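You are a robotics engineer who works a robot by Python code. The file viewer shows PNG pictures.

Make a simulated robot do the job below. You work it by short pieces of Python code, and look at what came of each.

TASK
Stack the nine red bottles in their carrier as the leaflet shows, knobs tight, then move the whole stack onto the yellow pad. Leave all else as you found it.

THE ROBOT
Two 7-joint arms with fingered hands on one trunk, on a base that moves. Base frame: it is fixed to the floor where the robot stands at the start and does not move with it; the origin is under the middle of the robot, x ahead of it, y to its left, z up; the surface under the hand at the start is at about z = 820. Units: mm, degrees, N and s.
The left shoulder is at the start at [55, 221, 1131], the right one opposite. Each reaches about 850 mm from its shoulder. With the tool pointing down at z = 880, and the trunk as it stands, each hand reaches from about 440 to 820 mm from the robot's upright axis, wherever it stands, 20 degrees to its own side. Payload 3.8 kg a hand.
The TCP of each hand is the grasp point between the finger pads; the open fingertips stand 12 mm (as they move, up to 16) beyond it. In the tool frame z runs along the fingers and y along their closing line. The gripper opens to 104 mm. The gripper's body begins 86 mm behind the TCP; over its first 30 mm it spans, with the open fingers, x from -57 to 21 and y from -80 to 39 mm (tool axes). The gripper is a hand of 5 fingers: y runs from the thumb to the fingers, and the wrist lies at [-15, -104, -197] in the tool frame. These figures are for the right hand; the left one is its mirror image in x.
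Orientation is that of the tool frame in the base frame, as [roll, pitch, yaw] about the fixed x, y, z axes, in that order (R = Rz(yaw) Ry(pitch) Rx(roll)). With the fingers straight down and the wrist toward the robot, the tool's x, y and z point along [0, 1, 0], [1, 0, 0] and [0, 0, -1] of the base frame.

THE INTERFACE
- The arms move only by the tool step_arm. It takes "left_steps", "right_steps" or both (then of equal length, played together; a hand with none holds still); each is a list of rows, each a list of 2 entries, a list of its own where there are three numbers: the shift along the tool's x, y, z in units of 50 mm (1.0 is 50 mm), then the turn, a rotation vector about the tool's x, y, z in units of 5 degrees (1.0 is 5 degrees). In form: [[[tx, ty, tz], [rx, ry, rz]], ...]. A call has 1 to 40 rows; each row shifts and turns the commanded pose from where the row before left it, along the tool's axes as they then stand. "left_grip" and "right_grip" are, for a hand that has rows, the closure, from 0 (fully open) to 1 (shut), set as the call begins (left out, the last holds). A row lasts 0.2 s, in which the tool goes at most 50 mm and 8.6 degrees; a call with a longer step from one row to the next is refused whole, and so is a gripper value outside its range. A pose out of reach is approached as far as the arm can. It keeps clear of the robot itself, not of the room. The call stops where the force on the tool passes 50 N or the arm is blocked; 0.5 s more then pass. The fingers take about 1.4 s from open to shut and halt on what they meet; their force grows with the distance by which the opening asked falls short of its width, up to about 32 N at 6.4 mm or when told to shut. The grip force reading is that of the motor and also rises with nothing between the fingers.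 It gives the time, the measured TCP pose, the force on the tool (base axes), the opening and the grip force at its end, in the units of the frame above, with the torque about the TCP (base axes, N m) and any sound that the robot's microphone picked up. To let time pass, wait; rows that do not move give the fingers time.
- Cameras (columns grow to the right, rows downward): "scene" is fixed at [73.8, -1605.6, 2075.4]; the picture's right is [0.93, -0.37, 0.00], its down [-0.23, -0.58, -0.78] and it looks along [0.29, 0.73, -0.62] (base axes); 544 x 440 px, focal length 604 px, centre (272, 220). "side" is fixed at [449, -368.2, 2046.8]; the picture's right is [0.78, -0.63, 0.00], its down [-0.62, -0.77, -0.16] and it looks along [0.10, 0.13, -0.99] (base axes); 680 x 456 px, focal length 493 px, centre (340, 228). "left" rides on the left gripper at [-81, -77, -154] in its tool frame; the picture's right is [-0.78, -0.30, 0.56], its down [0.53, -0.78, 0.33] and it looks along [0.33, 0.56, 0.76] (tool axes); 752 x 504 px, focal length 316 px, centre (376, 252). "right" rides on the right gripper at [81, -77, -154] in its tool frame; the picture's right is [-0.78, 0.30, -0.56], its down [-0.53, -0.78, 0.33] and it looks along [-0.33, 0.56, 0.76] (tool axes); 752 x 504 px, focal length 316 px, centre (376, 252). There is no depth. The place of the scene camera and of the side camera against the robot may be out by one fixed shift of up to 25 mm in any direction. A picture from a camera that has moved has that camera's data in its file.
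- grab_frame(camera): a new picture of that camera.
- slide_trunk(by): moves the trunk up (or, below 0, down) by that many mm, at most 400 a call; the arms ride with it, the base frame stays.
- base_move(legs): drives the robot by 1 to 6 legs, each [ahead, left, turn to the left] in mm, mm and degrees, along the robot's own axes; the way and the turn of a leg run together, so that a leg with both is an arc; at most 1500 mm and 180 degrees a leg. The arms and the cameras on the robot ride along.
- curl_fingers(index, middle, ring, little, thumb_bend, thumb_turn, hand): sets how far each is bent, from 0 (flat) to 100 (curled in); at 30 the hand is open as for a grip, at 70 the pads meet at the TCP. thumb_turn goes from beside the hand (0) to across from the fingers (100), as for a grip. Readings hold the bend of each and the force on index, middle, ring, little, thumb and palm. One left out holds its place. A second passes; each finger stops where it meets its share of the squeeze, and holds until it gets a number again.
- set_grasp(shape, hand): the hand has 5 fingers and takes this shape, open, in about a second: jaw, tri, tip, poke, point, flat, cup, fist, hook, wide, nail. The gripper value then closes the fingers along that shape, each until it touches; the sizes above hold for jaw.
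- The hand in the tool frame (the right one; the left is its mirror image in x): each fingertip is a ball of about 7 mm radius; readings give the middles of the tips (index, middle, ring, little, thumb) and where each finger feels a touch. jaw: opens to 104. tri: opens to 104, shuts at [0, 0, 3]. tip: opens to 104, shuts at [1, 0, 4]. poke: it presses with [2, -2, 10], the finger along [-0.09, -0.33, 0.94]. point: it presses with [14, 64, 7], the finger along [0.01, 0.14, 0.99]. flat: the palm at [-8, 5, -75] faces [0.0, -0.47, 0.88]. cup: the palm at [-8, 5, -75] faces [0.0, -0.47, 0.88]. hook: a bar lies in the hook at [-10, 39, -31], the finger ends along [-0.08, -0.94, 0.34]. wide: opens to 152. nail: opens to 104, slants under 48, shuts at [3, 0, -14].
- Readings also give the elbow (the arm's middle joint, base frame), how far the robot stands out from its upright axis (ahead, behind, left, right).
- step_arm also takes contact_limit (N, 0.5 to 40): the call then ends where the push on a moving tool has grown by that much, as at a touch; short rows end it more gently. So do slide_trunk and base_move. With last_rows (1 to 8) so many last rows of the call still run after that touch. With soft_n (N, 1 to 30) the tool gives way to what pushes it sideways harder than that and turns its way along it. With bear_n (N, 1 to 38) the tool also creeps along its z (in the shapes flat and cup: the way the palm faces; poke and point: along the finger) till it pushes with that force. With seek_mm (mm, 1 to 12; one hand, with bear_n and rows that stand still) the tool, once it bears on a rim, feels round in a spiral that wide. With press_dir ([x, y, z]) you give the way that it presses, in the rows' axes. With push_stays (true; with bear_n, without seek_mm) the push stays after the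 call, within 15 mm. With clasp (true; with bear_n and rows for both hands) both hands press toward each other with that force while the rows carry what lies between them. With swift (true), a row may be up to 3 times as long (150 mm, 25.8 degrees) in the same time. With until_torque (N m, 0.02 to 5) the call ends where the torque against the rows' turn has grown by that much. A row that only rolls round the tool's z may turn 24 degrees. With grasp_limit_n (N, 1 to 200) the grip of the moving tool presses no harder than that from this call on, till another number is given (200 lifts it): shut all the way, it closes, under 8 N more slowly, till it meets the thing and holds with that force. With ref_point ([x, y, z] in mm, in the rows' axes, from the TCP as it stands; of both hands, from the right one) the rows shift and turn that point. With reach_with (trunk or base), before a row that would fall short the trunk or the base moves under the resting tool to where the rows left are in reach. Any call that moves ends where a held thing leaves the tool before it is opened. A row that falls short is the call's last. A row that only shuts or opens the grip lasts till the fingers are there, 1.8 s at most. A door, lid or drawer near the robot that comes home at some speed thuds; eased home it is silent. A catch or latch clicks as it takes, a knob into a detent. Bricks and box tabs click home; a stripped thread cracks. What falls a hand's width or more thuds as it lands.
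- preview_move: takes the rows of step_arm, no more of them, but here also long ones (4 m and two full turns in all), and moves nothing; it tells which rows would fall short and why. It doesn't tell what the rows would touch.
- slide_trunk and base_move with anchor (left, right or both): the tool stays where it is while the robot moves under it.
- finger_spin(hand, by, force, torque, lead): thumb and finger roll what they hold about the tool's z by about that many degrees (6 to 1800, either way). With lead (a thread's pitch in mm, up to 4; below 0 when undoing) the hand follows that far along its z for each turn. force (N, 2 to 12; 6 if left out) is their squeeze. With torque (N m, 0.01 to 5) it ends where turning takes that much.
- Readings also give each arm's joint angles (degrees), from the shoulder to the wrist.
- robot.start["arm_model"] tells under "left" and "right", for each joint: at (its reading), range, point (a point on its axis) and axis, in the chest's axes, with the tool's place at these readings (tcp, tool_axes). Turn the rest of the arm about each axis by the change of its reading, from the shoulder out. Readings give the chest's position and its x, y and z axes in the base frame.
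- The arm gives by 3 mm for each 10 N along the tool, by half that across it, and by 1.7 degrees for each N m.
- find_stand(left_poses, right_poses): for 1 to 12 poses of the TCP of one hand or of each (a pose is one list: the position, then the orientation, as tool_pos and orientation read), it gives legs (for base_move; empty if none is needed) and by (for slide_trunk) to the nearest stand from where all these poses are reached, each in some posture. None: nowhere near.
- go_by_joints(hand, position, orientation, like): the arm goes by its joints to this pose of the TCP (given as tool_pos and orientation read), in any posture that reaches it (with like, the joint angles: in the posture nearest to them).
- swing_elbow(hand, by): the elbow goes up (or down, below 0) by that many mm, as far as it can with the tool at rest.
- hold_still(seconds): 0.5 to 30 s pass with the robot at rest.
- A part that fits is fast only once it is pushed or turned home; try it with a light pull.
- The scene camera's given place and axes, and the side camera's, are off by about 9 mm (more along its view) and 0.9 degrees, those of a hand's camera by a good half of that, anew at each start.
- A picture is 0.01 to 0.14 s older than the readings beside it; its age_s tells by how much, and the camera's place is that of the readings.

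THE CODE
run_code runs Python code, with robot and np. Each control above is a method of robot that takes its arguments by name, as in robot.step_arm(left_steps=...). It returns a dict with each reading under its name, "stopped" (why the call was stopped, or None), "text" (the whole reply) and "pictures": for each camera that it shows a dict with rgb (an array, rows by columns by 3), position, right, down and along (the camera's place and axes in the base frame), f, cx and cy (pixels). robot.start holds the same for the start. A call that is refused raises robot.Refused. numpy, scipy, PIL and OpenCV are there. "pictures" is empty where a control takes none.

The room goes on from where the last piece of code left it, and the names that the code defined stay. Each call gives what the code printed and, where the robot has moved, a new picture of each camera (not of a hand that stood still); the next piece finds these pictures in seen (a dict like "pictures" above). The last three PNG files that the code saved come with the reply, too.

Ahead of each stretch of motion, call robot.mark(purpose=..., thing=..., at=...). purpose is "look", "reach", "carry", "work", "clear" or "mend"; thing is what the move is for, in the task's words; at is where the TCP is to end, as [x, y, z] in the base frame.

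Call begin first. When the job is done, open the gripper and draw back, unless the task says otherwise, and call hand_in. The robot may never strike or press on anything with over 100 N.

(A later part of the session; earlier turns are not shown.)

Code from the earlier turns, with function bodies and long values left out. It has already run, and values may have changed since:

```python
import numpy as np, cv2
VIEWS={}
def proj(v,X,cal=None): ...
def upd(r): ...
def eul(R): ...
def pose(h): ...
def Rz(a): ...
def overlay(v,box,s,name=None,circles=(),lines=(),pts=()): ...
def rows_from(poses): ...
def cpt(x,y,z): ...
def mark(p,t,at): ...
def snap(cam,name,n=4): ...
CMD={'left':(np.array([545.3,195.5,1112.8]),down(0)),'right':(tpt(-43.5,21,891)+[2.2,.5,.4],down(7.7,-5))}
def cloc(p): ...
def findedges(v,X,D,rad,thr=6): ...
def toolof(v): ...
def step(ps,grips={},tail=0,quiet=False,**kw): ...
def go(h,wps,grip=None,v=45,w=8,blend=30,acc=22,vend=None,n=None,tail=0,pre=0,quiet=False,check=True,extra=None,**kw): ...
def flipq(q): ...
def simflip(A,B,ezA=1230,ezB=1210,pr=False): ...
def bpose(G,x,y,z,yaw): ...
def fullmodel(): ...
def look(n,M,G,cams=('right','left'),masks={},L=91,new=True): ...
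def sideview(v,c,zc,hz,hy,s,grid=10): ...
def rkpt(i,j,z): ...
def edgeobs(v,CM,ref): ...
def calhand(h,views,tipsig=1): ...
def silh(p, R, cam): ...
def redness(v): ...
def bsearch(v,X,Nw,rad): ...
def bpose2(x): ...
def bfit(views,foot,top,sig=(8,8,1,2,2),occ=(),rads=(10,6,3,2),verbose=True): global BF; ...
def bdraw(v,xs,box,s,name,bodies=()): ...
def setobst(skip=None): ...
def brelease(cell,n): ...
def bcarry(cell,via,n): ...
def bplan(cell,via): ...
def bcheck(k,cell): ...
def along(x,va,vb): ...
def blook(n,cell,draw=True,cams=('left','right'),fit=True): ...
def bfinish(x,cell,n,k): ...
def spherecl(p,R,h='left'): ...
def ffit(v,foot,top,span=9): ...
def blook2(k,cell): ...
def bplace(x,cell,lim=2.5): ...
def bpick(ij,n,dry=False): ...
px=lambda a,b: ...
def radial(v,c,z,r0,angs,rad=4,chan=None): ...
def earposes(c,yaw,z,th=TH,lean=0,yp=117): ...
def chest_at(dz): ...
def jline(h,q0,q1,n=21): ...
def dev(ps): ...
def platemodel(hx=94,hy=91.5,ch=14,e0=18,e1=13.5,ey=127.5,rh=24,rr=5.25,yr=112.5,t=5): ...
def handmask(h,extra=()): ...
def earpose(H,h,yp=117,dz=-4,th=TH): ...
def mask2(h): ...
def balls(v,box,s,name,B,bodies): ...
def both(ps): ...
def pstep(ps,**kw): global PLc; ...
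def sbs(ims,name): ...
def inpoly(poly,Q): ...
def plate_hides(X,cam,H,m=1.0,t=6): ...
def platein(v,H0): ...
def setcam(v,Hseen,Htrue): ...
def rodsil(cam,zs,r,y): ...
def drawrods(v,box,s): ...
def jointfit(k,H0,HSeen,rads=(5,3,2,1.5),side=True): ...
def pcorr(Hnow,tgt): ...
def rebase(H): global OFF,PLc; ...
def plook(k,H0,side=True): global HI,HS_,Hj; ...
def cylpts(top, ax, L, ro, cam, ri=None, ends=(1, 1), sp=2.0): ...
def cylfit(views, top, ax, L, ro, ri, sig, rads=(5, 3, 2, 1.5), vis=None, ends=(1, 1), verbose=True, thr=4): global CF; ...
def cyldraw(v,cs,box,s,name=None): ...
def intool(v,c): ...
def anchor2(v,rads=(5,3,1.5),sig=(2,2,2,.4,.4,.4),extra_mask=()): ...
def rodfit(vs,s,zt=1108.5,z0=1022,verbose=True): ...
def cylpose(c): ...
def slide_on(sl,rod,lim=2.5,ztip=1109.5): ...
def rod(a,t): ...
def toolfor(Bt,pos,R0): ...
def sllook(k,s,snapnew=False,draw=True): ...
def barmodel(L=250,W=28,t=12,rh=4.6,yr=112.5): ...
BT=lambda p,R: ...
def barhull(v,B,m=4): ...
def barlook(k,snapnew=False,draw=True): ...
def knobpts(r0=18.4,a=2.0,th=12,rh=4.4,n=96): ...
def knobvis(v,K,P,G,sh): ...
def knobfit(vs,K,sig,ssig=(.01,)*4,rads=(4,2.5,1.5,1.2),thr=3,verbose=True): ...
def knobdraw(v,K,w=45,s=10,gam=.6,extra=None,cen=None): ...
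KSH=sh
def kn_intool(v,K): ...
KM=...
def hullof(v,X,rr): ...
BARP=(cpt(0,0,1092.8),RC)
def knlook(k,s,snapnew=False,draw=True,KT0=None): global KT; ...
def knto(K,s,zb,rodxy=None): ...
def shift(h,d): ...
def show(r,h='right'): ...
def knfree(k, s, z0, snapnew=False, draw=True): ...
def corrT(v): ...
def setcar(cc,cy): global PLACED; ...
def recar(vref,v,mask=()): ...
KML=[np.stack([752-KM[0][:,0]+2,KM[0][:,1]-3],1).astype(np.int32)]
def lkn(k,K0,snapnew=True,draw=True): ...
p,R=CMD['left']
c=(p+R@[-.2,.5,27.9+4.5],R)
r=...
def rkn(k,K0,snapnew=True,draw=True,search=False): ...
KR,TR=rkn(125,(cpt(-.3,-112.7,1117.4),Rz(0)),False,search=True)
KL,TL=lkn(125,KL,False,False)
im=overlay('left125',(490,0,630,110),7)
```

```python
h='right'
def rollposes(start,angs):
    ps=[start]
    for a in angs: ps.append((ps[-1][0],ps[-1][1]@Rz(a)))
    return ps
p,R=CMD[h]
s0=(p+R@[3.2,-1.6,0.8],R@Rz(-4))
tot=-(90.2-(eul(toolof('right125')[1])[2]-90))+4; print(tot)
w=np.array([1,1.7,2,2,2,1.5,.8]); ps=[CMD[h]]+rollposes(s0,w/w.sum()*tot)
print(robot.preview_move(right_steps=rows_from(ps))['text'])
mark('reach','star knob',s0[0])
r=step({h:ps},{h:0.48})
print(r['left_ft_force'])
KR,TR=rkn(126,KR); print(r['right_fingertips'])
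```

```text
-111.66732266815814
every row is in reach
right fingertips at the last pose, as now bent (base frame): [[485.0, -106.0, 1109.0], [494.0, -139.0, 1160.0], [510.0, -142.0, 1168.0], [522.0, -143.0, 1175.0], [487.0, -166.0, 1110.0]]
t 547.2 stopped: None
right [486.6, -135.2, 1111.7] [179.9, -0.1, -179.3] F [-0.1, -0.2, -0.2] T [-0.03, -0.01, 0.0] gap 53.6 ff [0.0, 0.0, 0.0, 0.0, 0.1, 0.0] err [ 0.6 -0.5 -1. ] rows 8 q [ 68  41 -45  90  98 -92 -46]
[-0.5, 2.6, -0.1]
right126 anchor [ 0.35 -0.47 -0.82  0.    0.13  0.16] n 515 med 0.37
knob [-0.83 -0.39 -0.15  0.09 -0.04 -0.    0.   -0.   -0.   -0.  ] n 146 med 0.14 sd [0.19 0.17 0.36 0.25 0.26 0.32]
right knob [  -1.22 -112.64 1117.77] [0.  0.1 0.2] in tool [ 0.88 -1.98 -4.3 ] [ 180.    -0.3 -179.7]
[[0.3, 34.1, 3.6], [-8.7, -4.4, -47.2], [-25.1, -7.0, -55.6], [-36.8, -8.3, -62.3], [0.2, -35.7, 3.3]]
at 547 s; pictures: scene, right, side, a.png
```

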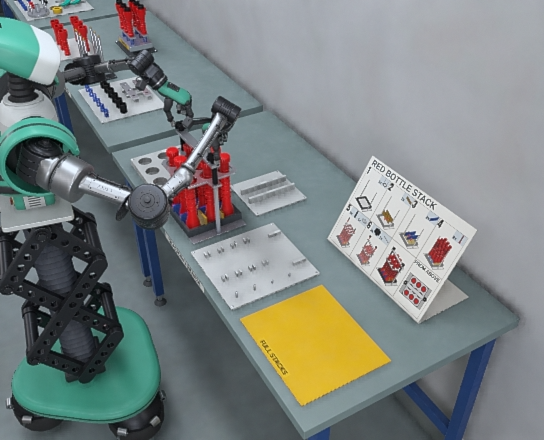

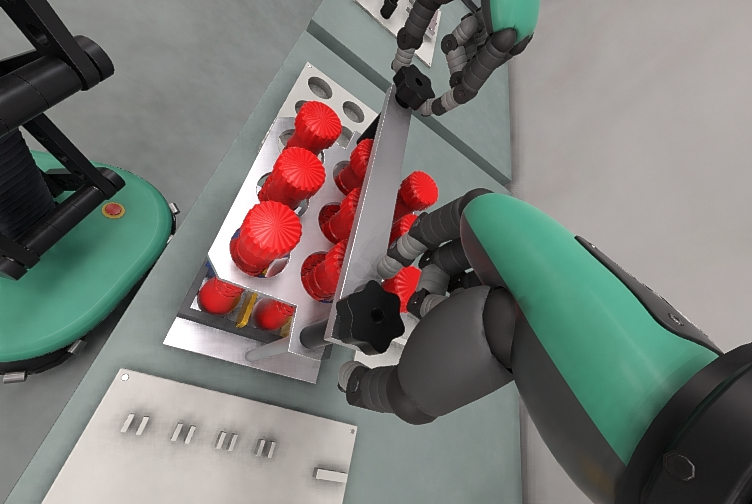

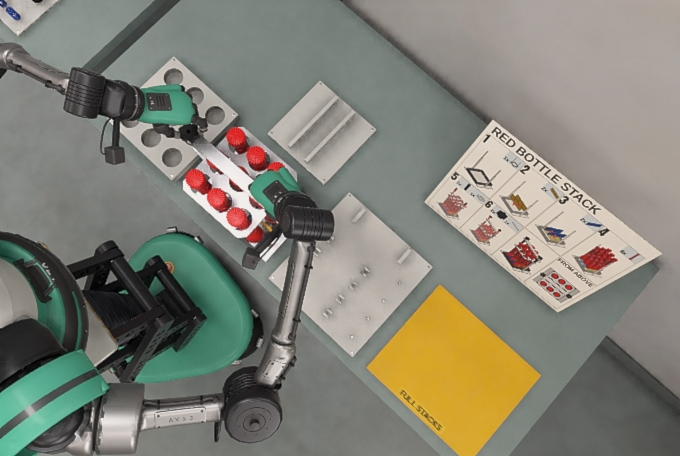

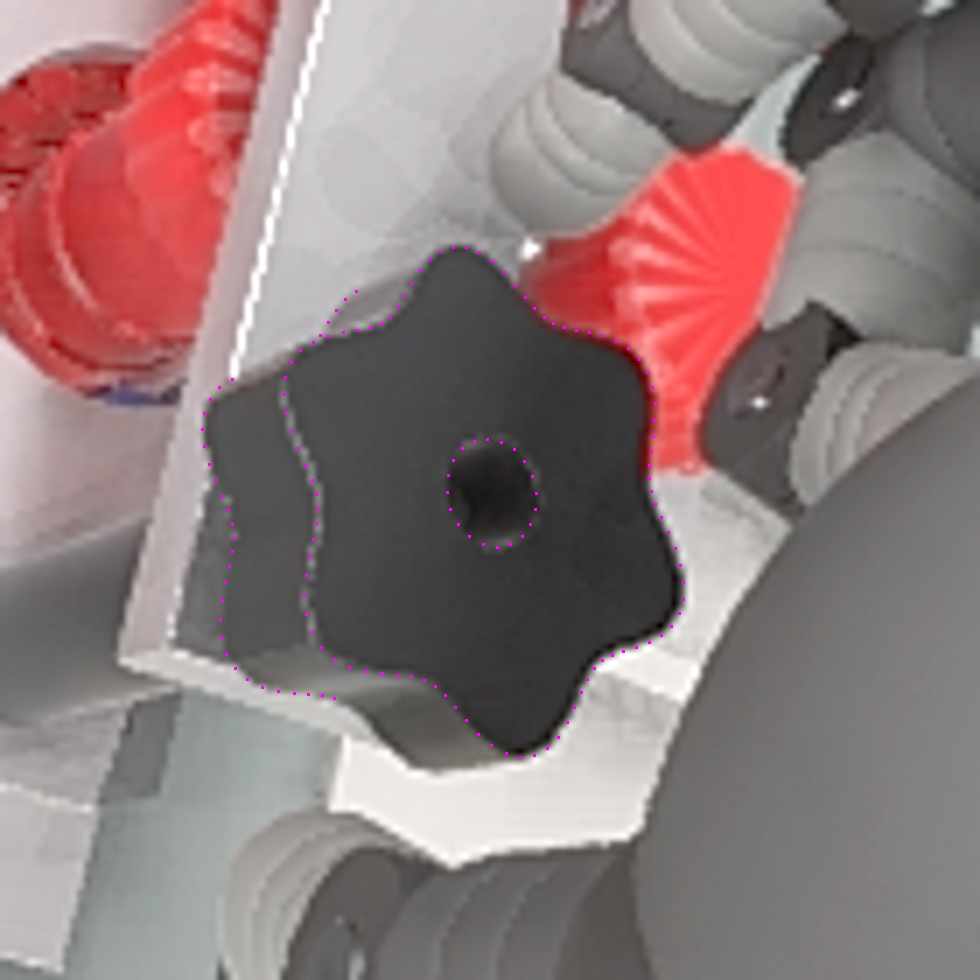

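```python
p,R=CMD[h]; c=(p+R@[0.5,-1.3,0],R)
mark('work','star knob',c[0])
r=step({h:[CMD[h]]+[c]*7},{h:1.0},grasp_limit_n=30)
print(r['right_fingertips'],r.get('right_touch'),r['right_finger_force'],'L',r['left_ft_force'])
KR,TR=rkn(127,KR,draw=False)
if r['right_finger_gap']<34 and np.linalg.norm(r['right_ft_force'])<8:
    rows=[[[0,0,0],[0,0,.8]]]*20
    r=upd(robot.step_arm(right_steps=rows,until_torque=0.5)); show(r); print('L',r['left_ft_force'],r['left_torque'],r['left_finger forces'])
    CMD[h]=pose(h)
    KR,TR=rkn(128,KR,search=True)
```

```text
t 549.1 stopped: None
right [483.3, -135.8, 1112.8] [180.0, 0.0, -179.6] F [-0.6, 1.2, 1.3] T [0.03, 0.0, 0.03] gap 26.3 ff [28.0, 0.0, 0.0, 0.1, 26.7, 0.0] err [-2.2  0.2  0.1] rows 7 q [ 68  41 -45  90  98 -92 -46]
[[0.4, 21.3, 3.8], [-8.4, -2.9, -53.5], [-23.3, -6.9, -62.5], [-35.8, -7.3, -67.3], [0.1, -23.3, 2.0]] [[-0.5, 17.1, 3.2], None, None, None, [0.2, -19.3, 2.4]] 30.3 L [1.0, 2.9, -0.7]
right127 anchor [ 0.07 -1.34 -1.31  0.02  0.05  0.22] n 514 med 0.35
knob [ 0.5   0.56 -0.6  -0.32  0.13  0.13 -0.    0.    0.    0.  ] n 130 med 0.22 sd [0.22 0.22 0.41 0.27 0.27 0.39]
right knob [  -0.63 -112.17 1117.17] [-0.3  0.2  0.3] in tool [-0.65 -1.43 -3.66] [ 179.7   -0.3 -180. ]
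clock: 552.1
right_tool_pos: [484.3, -134.3, 1111.5]
right_orientation: [179.8, -0.1, 154.0]
right_ft_force: [0.9, 0.3, -0.1]
right_torque: [-0.01, 0.03, 0.54]
right_finger_gap: 25.0
right_finger_force: 30.1
right_shape: tip
right_bend: [59.0, 100.0, 100.0, 100.0, 58.0, 100.0]
right_finger forces: [32.2, 0.0, 0.0, 0.1, 30.9, 0.0]
right_fingertips: [[1.3, 19.9, 4.0], [-8.7, -1.5, -57.8], [-25.0, -4.0, -64.7], [-37.4, -5.2, -71.2], [-3.5, -24.2, 1.7]]
right_touch: [[1.2, 17.8, 4.3], -, -, -, [-3.5, -19.3, 2.7]]
right_joint angles: [64.5, 48.1, -45.1, 103.3, 87.6, -80.6, -17.6]
right_elbow: [219.3, -424.4, 1173.2]
right joints allow a turn about the tool's z of: [200.0, -140.0]
stopped in row 8 (right hand): the torque grew by the amount asked; the commanded pose is now the measured one
L [0.5, 3.3, 0.7] [0.02, 0.02, 0.06] [17.4, 0.1, 0.0, 0.1, 18.7, 0.0]
right128 anchor [ 0.13 -0.15 -1.08  0.01  0.55  0.04] n 625 med 0.3
knob [-0.62  0.12  0.42 -0.16  0.19  1.95 -0.    0.    0.    0.  ] n 138 med 0.22 sd [0.3  0.12 0.43 0.26 0.25 0.36]
right knob [  -1.22 -111.95 1117.6 ] [ 0.   0.2 47. ] in tool [-1.73 -1.38 -3.79] [-179.6   -0.7  107.1]
at 552 s; pictures: scene, right, side, a.png
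```

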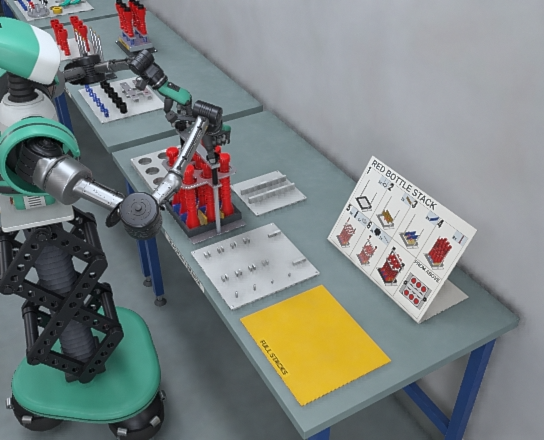

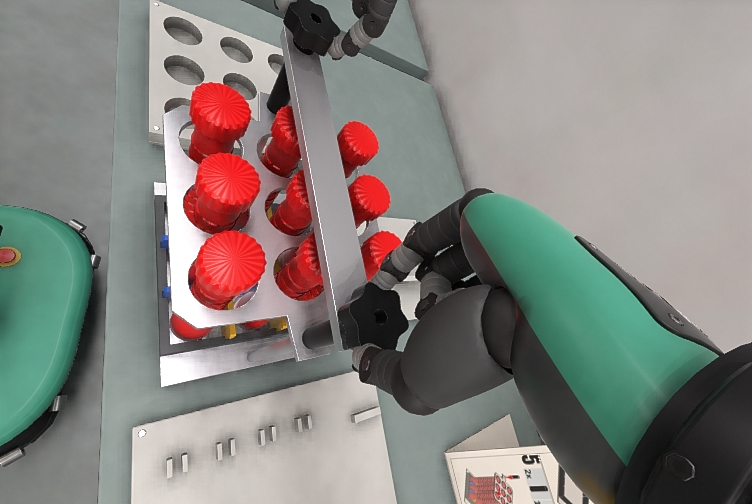

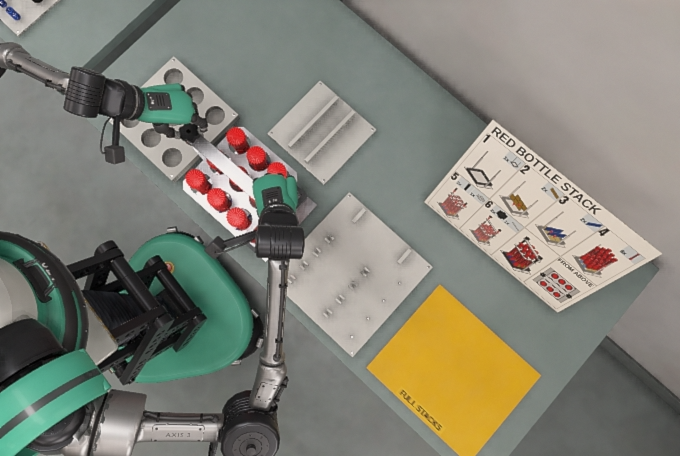

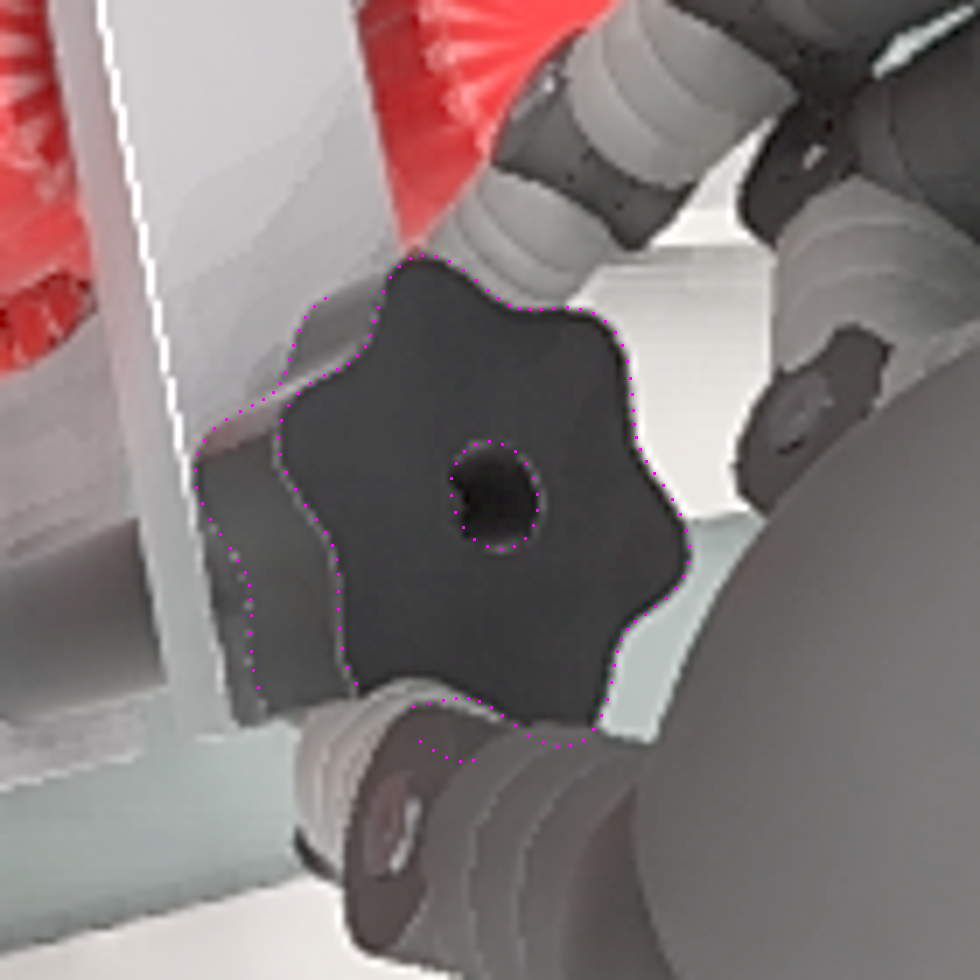

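```python
rows=[[[0,0,0],[0,0,.5]]]*14
r=upd(robot.step_arm(right_steps=rows,until_torque=0.38)); show(r); print('L',r['left_ft_force'],r['left_torque'],r['left_finger forces'])
CMD[h]=pose(h)
KR,TR=rkn(129,KR,search=True)
```

```text
clock: 556.9
right_tool_pos: [484.5, -132.6, 1112.2]
right_orientation: [179.8, -0.2, 120.1]
right_ft_force: [1.2, 4.9, 0.0]
right_torque: [0.1, 0.03, 0.89]
right_finger_gap: 24.4
right_finger_force: 29.5
right_shape: tip
right_bend: [60.0, 100.0, 100.0, 100.0, 58.0, 100.0]
right_finger forces: [39.4, 0.0, 0.0, 0.0, 35.0, 0.1]
right_fingertips: [[2.8, 20.7, 4.2], [-8.7, -1.5, -57.8], [-25.0, -4.0, -64.7], [-37.4, -5.2, -71.2], [-8.6, -23.6, 2.7]]
right_touch: [[0.5, 16.9, 3.9], -, -, -, [-8.3, -18.4, 1.9]]
right_joint angles: [64.1, 50.7, -47.5, 115.6, 66.0, -80.8, 24.2]
right_elbow: [210.2, -434.9, 1176.3]
right joints allow a turn about the tool's z of: [170.0, -180.0]
L [1.1, 3.2, 1.4] [0.0, -0.03, -0.01] [19.4, 0.0, 0.0, 0.0, 18.6, 0.0]
right129 anchor [ 0.89  0.68 -0.89  0.04  0.41  0.08] n 446 med 0.33
knob [ 0.   -0.77  0.02 -0.06  0.11  0.08 -0.   -0.    0.   -0.  ] n 134 med 0.15 sd [0.28 0.1  0.4  0.26 0.26 0.36]
right knob [  -1.34 -112.71 1117.62] [-0.   0.1 25.1] in tool [-3.78 -1.23 -4.33] [180.   -0.7  95.1]
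at 557 s; pictures: scene, right, side, a.png
```

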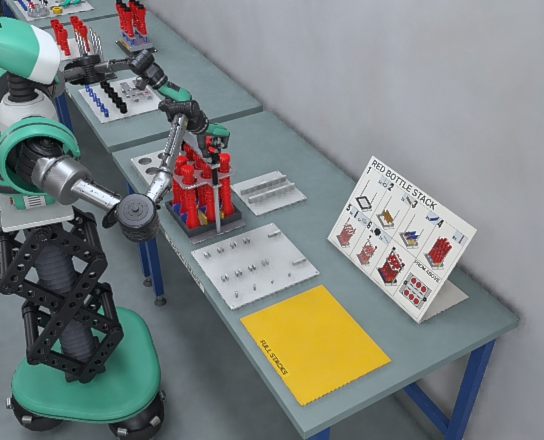

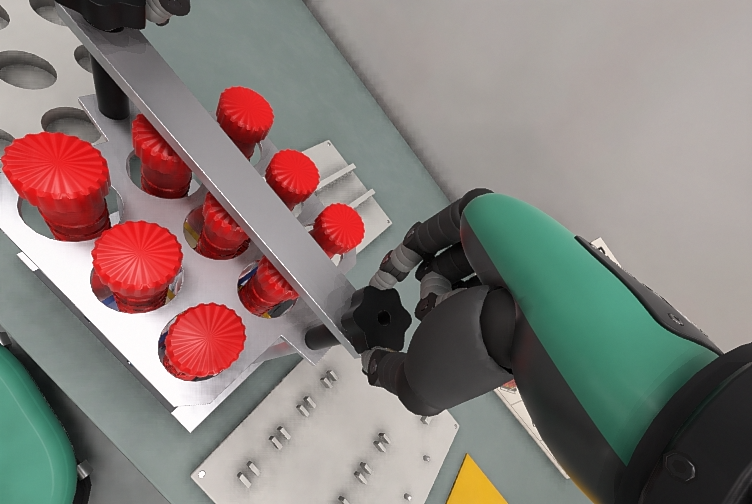

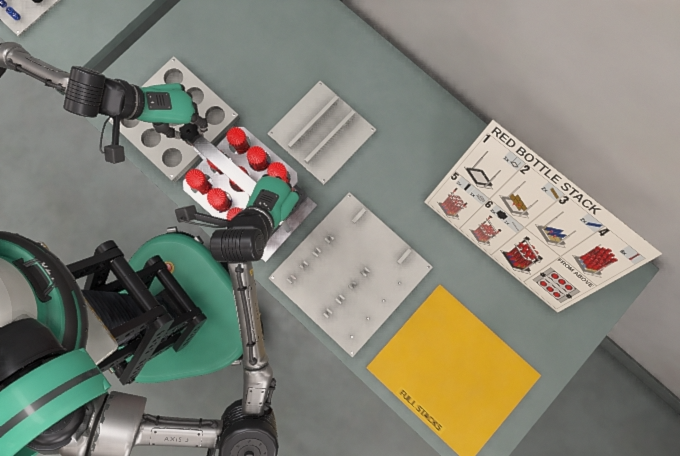

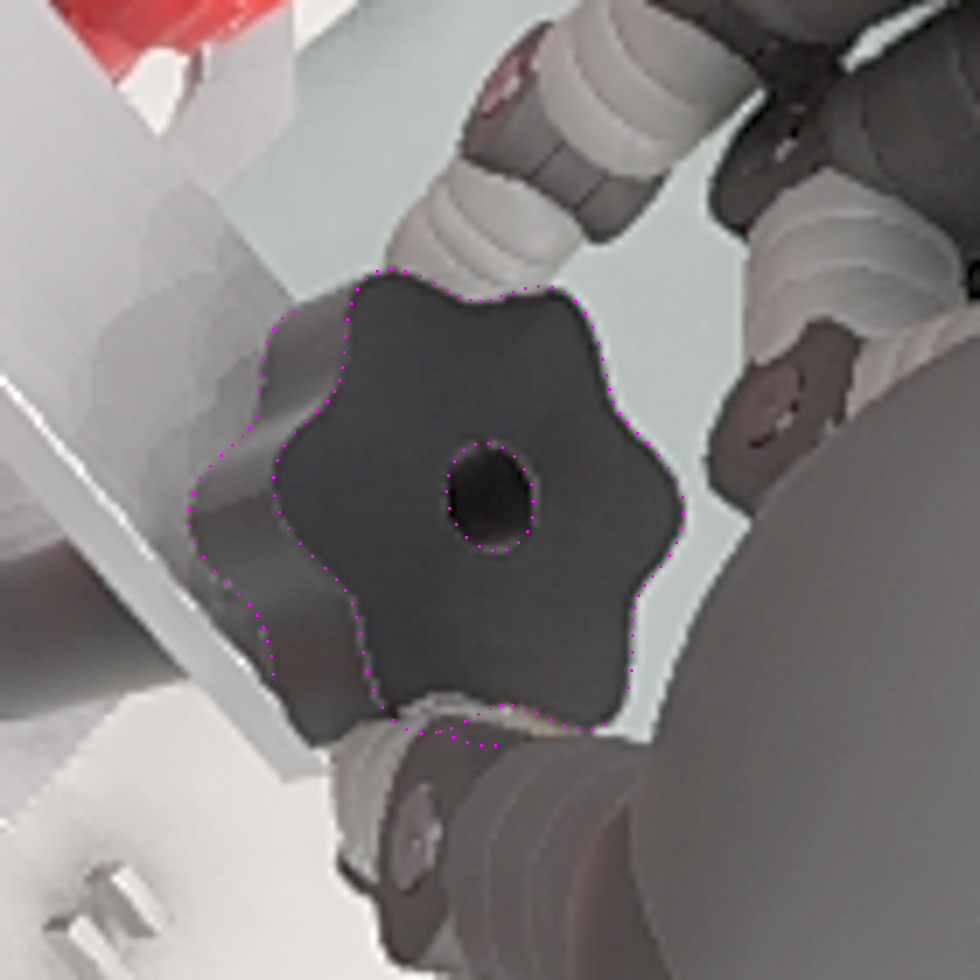

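```python
rows=[[[0,0,0],[0,0,.5]]]*10
r=upd(robot.step_arm(right_steps=rows,until_torque=0.22,ref_point=[-4.5,-1.2,0])); show(r); print('L',r['left_ft_force'],r['left_torque'],r['left_finger forces'])
CMD[h]=pose(h)
KR,TR=rkn(130,KR,search=True)
```

```text
clock: 560.0
right_tool_pos: [486.5, -129.9, 1113.6]
right_orientation: [179.6, -0.5, 95.3]
right_ft_force: [1.1, 7.2, 0.4]
right_torque: [0.18, -0.15, 1.03]
right_finger_gap: 22.3
right_finger_force: 30.1
right_shape: tip
right_bend: [63.0, 100.0, 100.0, 100.0, 58.0, 100.0]
right_finger forces: [50.2, 0.0, 0.0, 0.0, 44.7, 0.1]
right_fingertips: [[1.9, 16.3, 2.9], [-8.7, -1.5, -57.8], [-25.0, -4.0, -64.7], [-37.4, -5.2, -71.2], [-17.3, -23.4, 0.3]]
right_touch: [[1.4, 15.2, 3.5], -, -, -, [-15.1, -19.8, -0.1]]
right_joint angles: [67.0, 46.6, -51.9, 118.8, 51.7, -92.4, 52.1]
right_elbow: [227.4, -417.3, 1177.9]
right joints allow a turn about the tool's z of: [140.0, -200.0]
L [4.6, 0.4, 1.4] [-0.05, -0.06, -0.03] [21.1, 0.0, 0.0, 0.1, 16.5, 0.1]
right130 anchor [ 2.95 -1.05 -1.14 -0.12 -0.34 -0.99] n 333 med 0.39
knob [ 0.46  0.16  0.95  0.04  0.15  2.48  0.    0.   -0.    0.  ] n 111 med 0.21 sd [0.27 0.23 0.49 0.27 0.27 0.44]
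right knob [  -0.86 -112.62 1118.57] [ 0.1  0.1 17.5] in tool [-6.34 -3.2  -5.63] [179.5  -0.3  78.8]
at 560 s; pictures: scene, right, side, a.png
```

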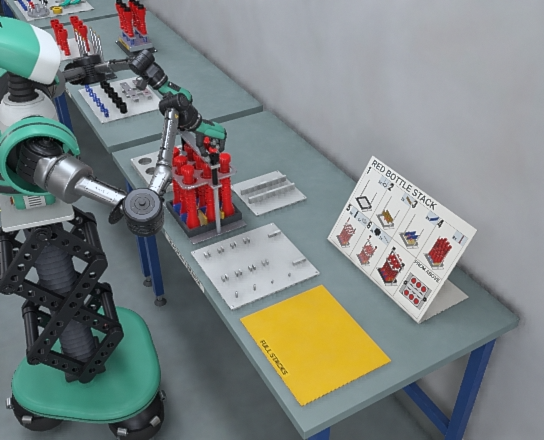

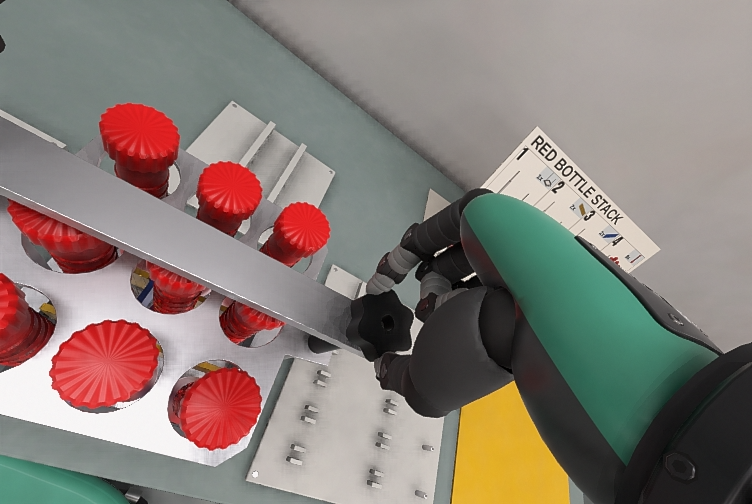

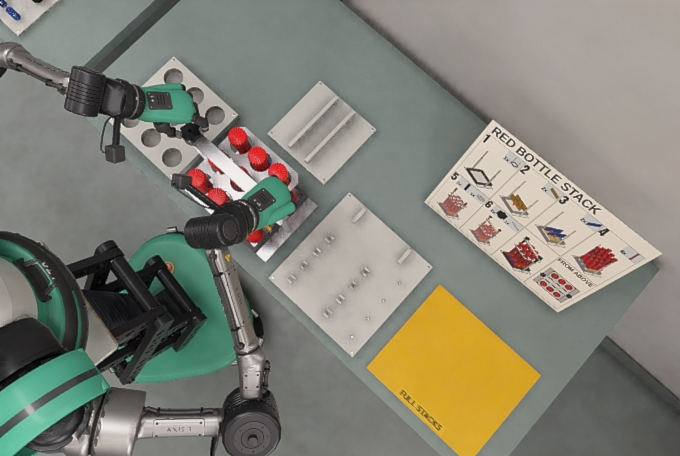

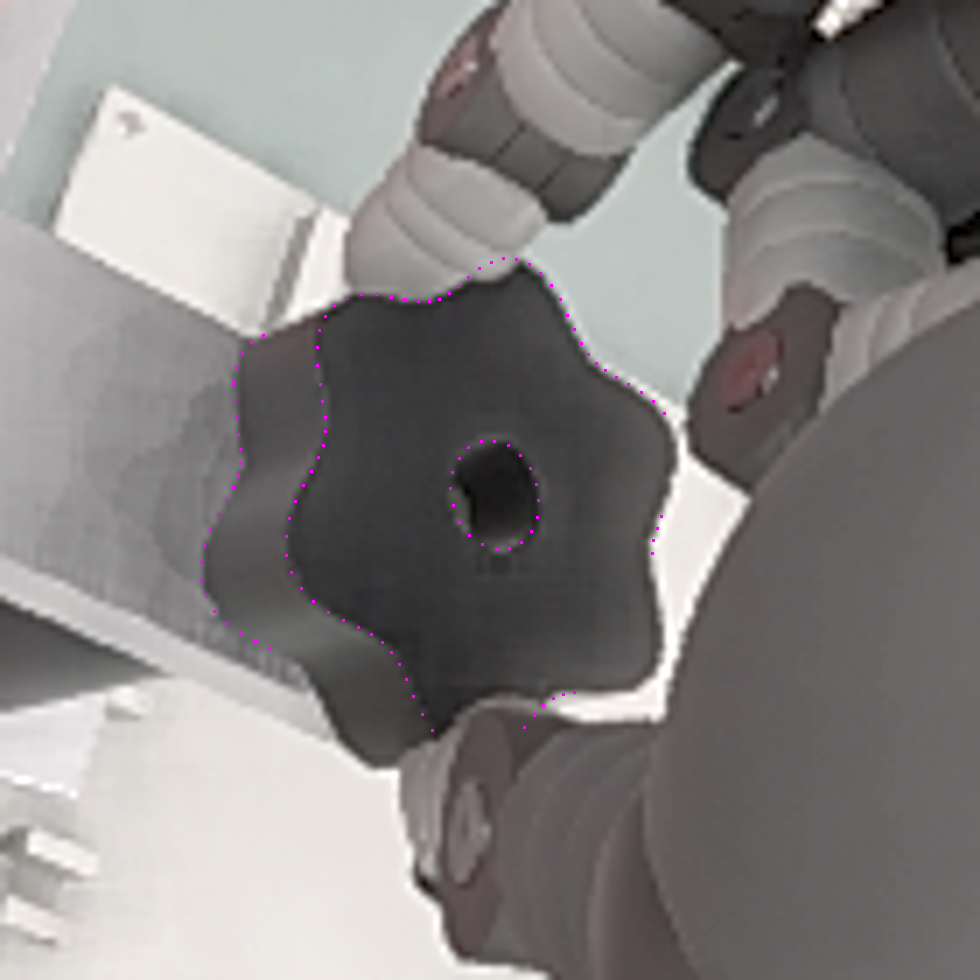

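```python
def unwind(h,T,ang,off=(-.3,-1.0,-4.4),n=6):
    p,R=CMD[h]; kc=p+R@T[0]; ps=[CMD[h]]
    for u in np.linspace(0,1,n+1)[1:]:
        Ru=R@Rz(ang*u); o=T[0]*(1-u)+np.array(off)*u; ps.append((kc-Ru@o,Ru))
    return ps
ps=unwind('right',TR,-39)
r=step({'right':ps},{},tail=1,until_torque=1.2)
print(r['right_fingertips'],r.get('right_touch'),'L',r['left_ft_force'],r['left_torque'])
KR,TR=rkn(131,KR,search=True)
KL,TL=lkn(131,KL,True,False)
```

```text
t 561.6 stopped: None
right [485.8, -137.7, 1113.6] [180.0, -0.2, 132.8] F [2.1, 5.2, 1.3] T [0.01, -0.06, 0.53] gap 24.1 ff [31.0, 0.1, 0.1, 0.1, 26.3, 0.0] err [ 1.4 -2.1 -1.2] rows 6 q [ 64  51 -46 112  75 -78   8]
[[0.0, 21.2, 3.5], [-8.7, -1.5, -57.8], [-25.0, -4.0, -64.7], [-37.4, -5.2, -71.2], [4.2, -22.6, 4.1]] [[-0.7, 18.3, 3.8], None, None, None, [4.0, -19.0, 2.8]] L [5.1, -0.2, 1.3] [-0.04, -0.07, -0.08]
right131 anchor [ 1.23 -1.95 -0.7   0.02  0.26 -1.03] n 504 med 0.28
knob [-0.66  0.04 -0.61 -0.11  0.25 -2.36 -0.    0.    0.    0.  ] n 132 med 0.19 sd [0.28 0.07 0.39 0.27 0.26 0.36]
right knob [  -1.51 -112.48 1117.96] [-0.   0.3 17.6] in tool [ 1.51 -1.1  -4.  ] [179.9  -0.5 116.4]
left131 anchor [ 2.81 -2.25 -0.06  0.18 -0.09 -1.05] n 508 med 0.19
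knob [ 0.   -0.11  0.01 -0.05  0.17 -0.12  0.   -0.    0.   -0.  ] n 130 med 0.21 sd [0.17 0.08 0.25 0.27 0.26 0.37]
left knob [  -1.37  112.59 1118.02] [-0.1  0.1  5. ] in tool [-1.96  0.7  -4.83] [-179.9   -0.1   60.5]
at 562 s; pictures: scene, right, side, a.png
```

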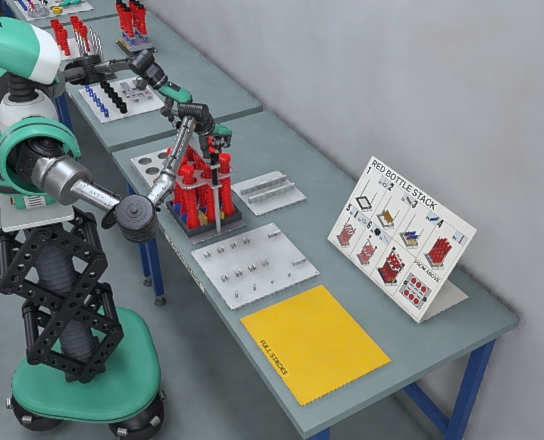

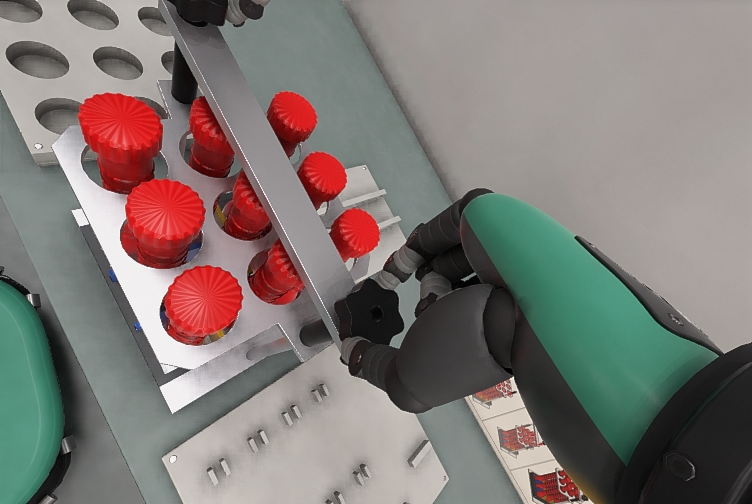

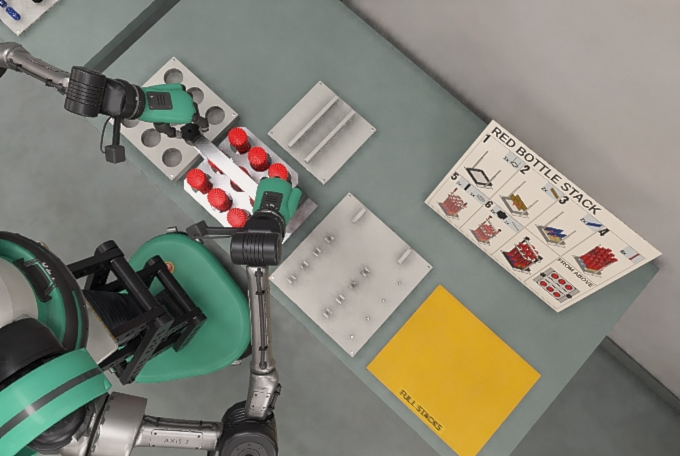

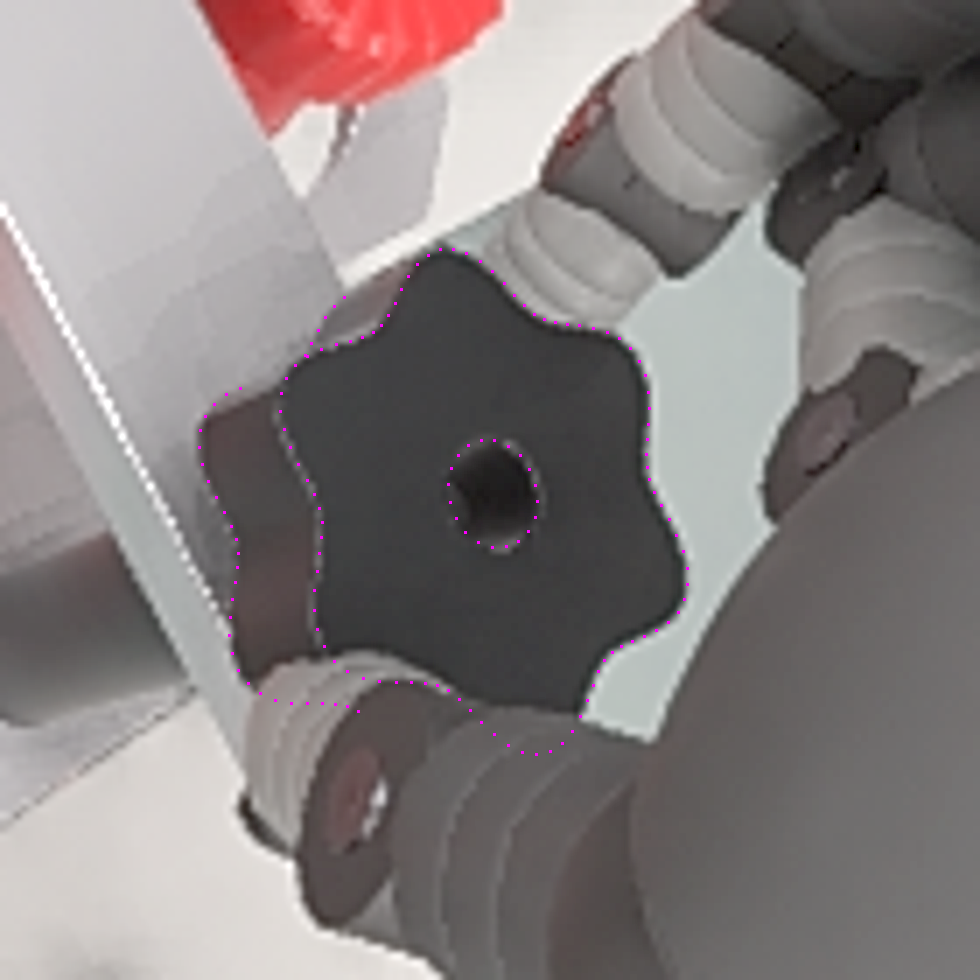

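```python
print(robot.preview_move(left_steps=[[[0,0,0],[0,0,2]]]*13)['text'][:400])
mark('work','star knob',pose('left')[0])
CMD['left']=pose('left')
rows=[[[0,0,0],[0,0,0]]]*2+[[[0,0,0],[0,0,.8]]]*20
r=upd(robot.step_arm(left_steps=rows,left_grip=1.0,grasp_limit_n=30,until_torque=0.65,ref_point=[-1.6,0.4,0])); show(r,'left'); print('R',r['right_ft_force'],r['right_torque'],r['right_finger forces'],r['right_fingertips'])
CMD['left']=pose('left')
def lkn(k,K0,snapnew=True,draw=True,search=False):
    v=f'left{k}'
    if snapnew: snap('left',v,4)
    VIEWS[v].pop('corr',None)
    anchor2(v,extra_mask=[hullof(v,[K0[0],K0[0]-[0,0,14]],[23,23]),barhull(v,BARP)]+KML,sig=(3,3,2,.4,.4,1),rads=(7,5,3,1.5))
    VIEWS[v]['mask']=KML
    if search:
        best=None
        for a in range(0,60,5):
            K=(K0[0],Rz(a)); P,D,G=knobpts(*KSH); i=np.where(knobvis(v,K,P,G,KSH)&(G==0))[0]
            e,n,g=findedges(v,K[0]+P[i]@K[1].T,D[i]@K[1].T,5,8); d=np.abs(((proj(v,K[0]+P[i]@K[1].T)-e)*n).sum(1)); sc=np.where(g,d,5).mean()
            if best is None or sc<best[0]: best=(sc,K)
        K0=best[1]
    K,_=knobfit([v],K0,(2,2,.5,.3,.3,6),rads=(6,4,2.5,1.5,1.2)); T=kn_intool(v,K)
    print('left knob',cloc(K[0]).round(2),np.round(eul(K[1]),1),'in tool',T[0].round(2),np.round(eul(T[1]),1))
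    if draw: knobdraw(v,K,70,7).save('a.png')
    return K,T
KL,TL=lkn(132,KL,search=True)
```

```text
every row is in reach
left fingertips at the last pose, as now bent (base frame): [[427.0, 78.0, 1108.0], [456.0, 80.0, 1171.0], [463.0, 65.0, 1177.0], [469.0, 55.0, 1183.0], [467.0, 97.0, 1109.0]]
clock: 564.3
left_tool_pos: [454.6, 88.6, 1111.9]
left_orientation: [179.9, -0.3, 38.0]
left_ft_force: [3.1, 1.0, 0.1]
left_torque: [0.06, -0.09, 0.59]
left_finger_gap: 27.3
left_finger_force: 29.8
left_shape: tip
left_bend: [57.0, 100.0, 100.0, 100.0, 60.0, 96.0]
left_finger forces: [33.5, 0.0, 0.0, 0.0, 32.0, 0.0]
left_fingertips: [[1.7, 23.4, 3.8], [8.2, -3.0, -58.2], [25.1, -3.6, -65.7], [37.8, -4.6, -71.7], [-10.9, -20.1, 1.4]]
left_touch: [[-0.1, 20.4, 4.1], -, -, -, [-9.2, -16.4, 2.1]]
left_joint angles: [69.6, 49.7, -54.1, 115.5, 78.5, -75.4, 7.4]
left_elbow: [220.6, 426.7, 1189.8]
left joints allow a turn about the tool's z of: [170.0, -180.0]
stopped in row 10 (left hand): the torque grew by the amount asked; the commanded pose is now the measured one
R [2.6, 3.6, 0.5] [0.06, -0.04, 0.24] [30.0, 0.0, 0.0, 0.0, 25.9, 0.0] [[-0.2, 22.7, 4.1], [-8.7, -1.5, -57.8], [-25.0, -4.0, -64.7], [-37.4, -5.2, -71.2], [3.1, -22.9, 3.1]]
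left132 anchor [ 2.6  -1.49 -0.75  0.11 -0.27 -1.15] n 551 med 0.23
knob [ 0.14  0.06  0.05 -0.13  0.13 -2.92 -0.    0.    0.    0.  ] n 122 med 0.18 sd [0.22 0.08 0.32 0.28 0.26 0.39]
left knob [  -1.21  112.63 1118.07] [-0.1  0.1  2.1] in tool [-4.67  0.81 -4.85] [179.8  -0.4  37.2]
at 564 s; pictures: scene, left, side, a.png
```

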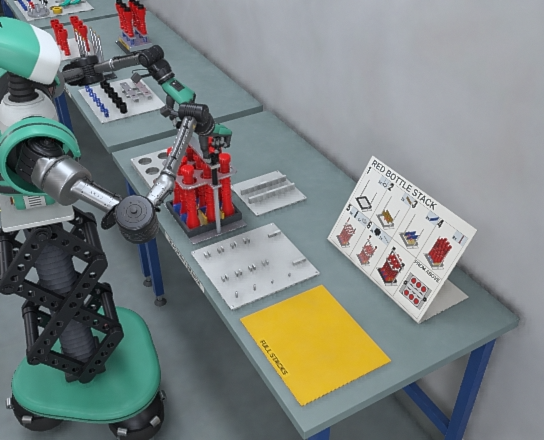

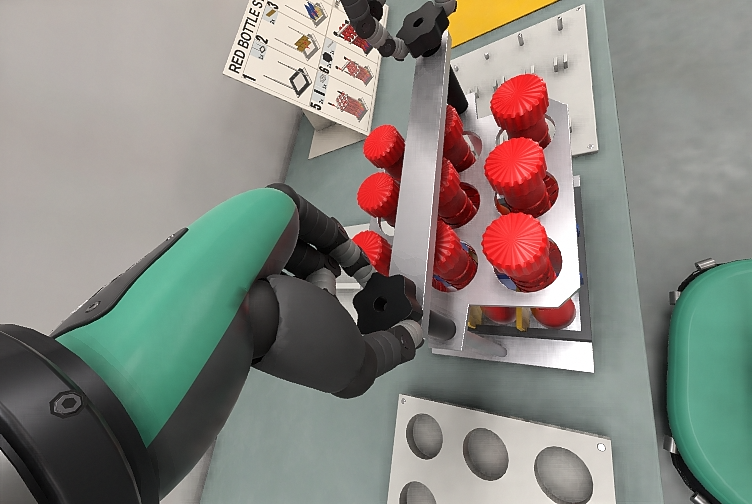

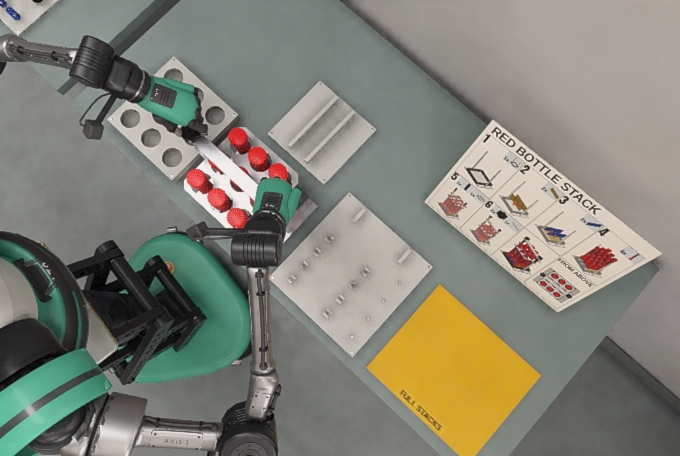

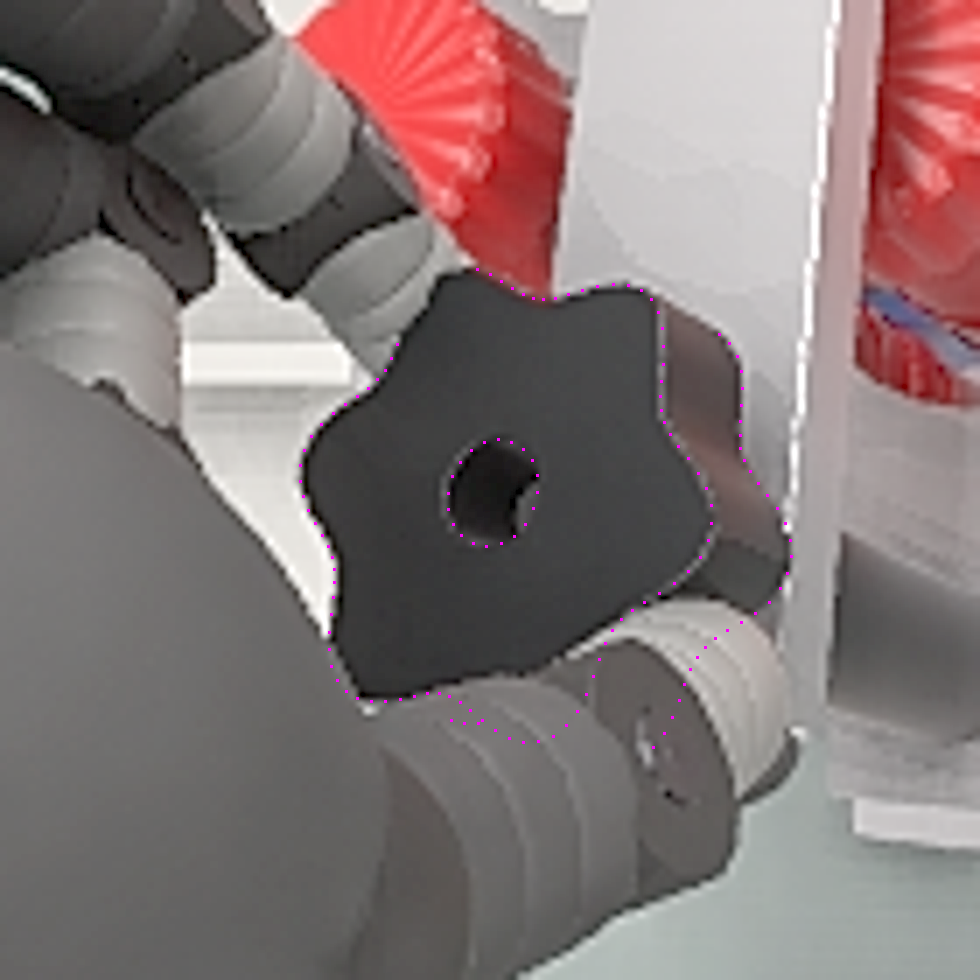

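```python
rows=[[[0,0,0],[0,0,.6]]]*11
r=upd(robot.step_arm(left_steps=rows,until_torque=0.42,ref_point=[-5.0,0.6,0])); show(r,'left'); print('R',r['right_ft_force'],r['right_torque'],r['right_finger forces'],r['right_fingertips'])
CMD['left']=pose('left')
KL,TL=lkn(133,KL,search=True)
```

```text
clock: 568.0
left_tool_pos: [456.2, 87.0, 1113.6]
left_orientation: [179.9, -0.4, 13.7]
left_ft_force: [0.8, 0.2, 0.2]
left_torque: [-0.02, -0.05, 0.64]
left_finger_gap: 28.1
left_finger_force: 29.9
left_shape: tip
left_bend: [57.0, 100.0, 100.0, 100.0, 60.0, 97.0]
left_finger forces: [34.0, 0.0, 0.0, 0.0, 33.8, 0.1]
left_fingertips: [[0.5, 24.7, 4.0], [8.2, -3.0, -58.2], [25.1, -3.6, -65.7], [37.8, -4.6, -71.7], [-9.6, -21.1, 2.6]]
left_touch: [[-0.7, 21.4, 4.2], -, -, -, [-7.6, -16.0, 1.5]]
left_joint angles: [69.2, 45.1, -51.9, 105.0, 92.9, -79.5, -22.8]
left_elbow: [234.8, 410.7, 1181.7]
left joints allow a turn about the tool's z of: [140.0, -210.0]
stopped in row 10 (left hand): the torque grew by the amount asked; the commanded pose is now the measured one
R [0.3, 2.2, 0.1] [-0.01, -0.03, 0.0] [28.4, 0.1, 0.1, 0.0, 27.2, 0.0] [[0.0, 21.3, 3.5], [-8.7, -1.5, -57.8], [-25.0, -4.0, -64.7], [-37.4, -5.2, -71.2], [1.3, -22.8, 1.8]]
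left133 anchor [ 2.74 -1.83 -0.52 -0.16 -0.27 -1.67] n 552 med 0.23
knob [ 0.62 -0.27 -0.28  0.03 -0.18  0.72 -0.    0.   -0.    0.  ] n 126 med 0.21 sd [0.2  0.15 0.34 0.27 0.26 0.43]
left knob [  -0.65  112.27 1117.79] [-0.1 -0.2 40.7] in tool [-3.91  0.99 -4.64] [180.   -0.2 -25.3]
at 568 s; pictures: scene, left, side, a.png
```

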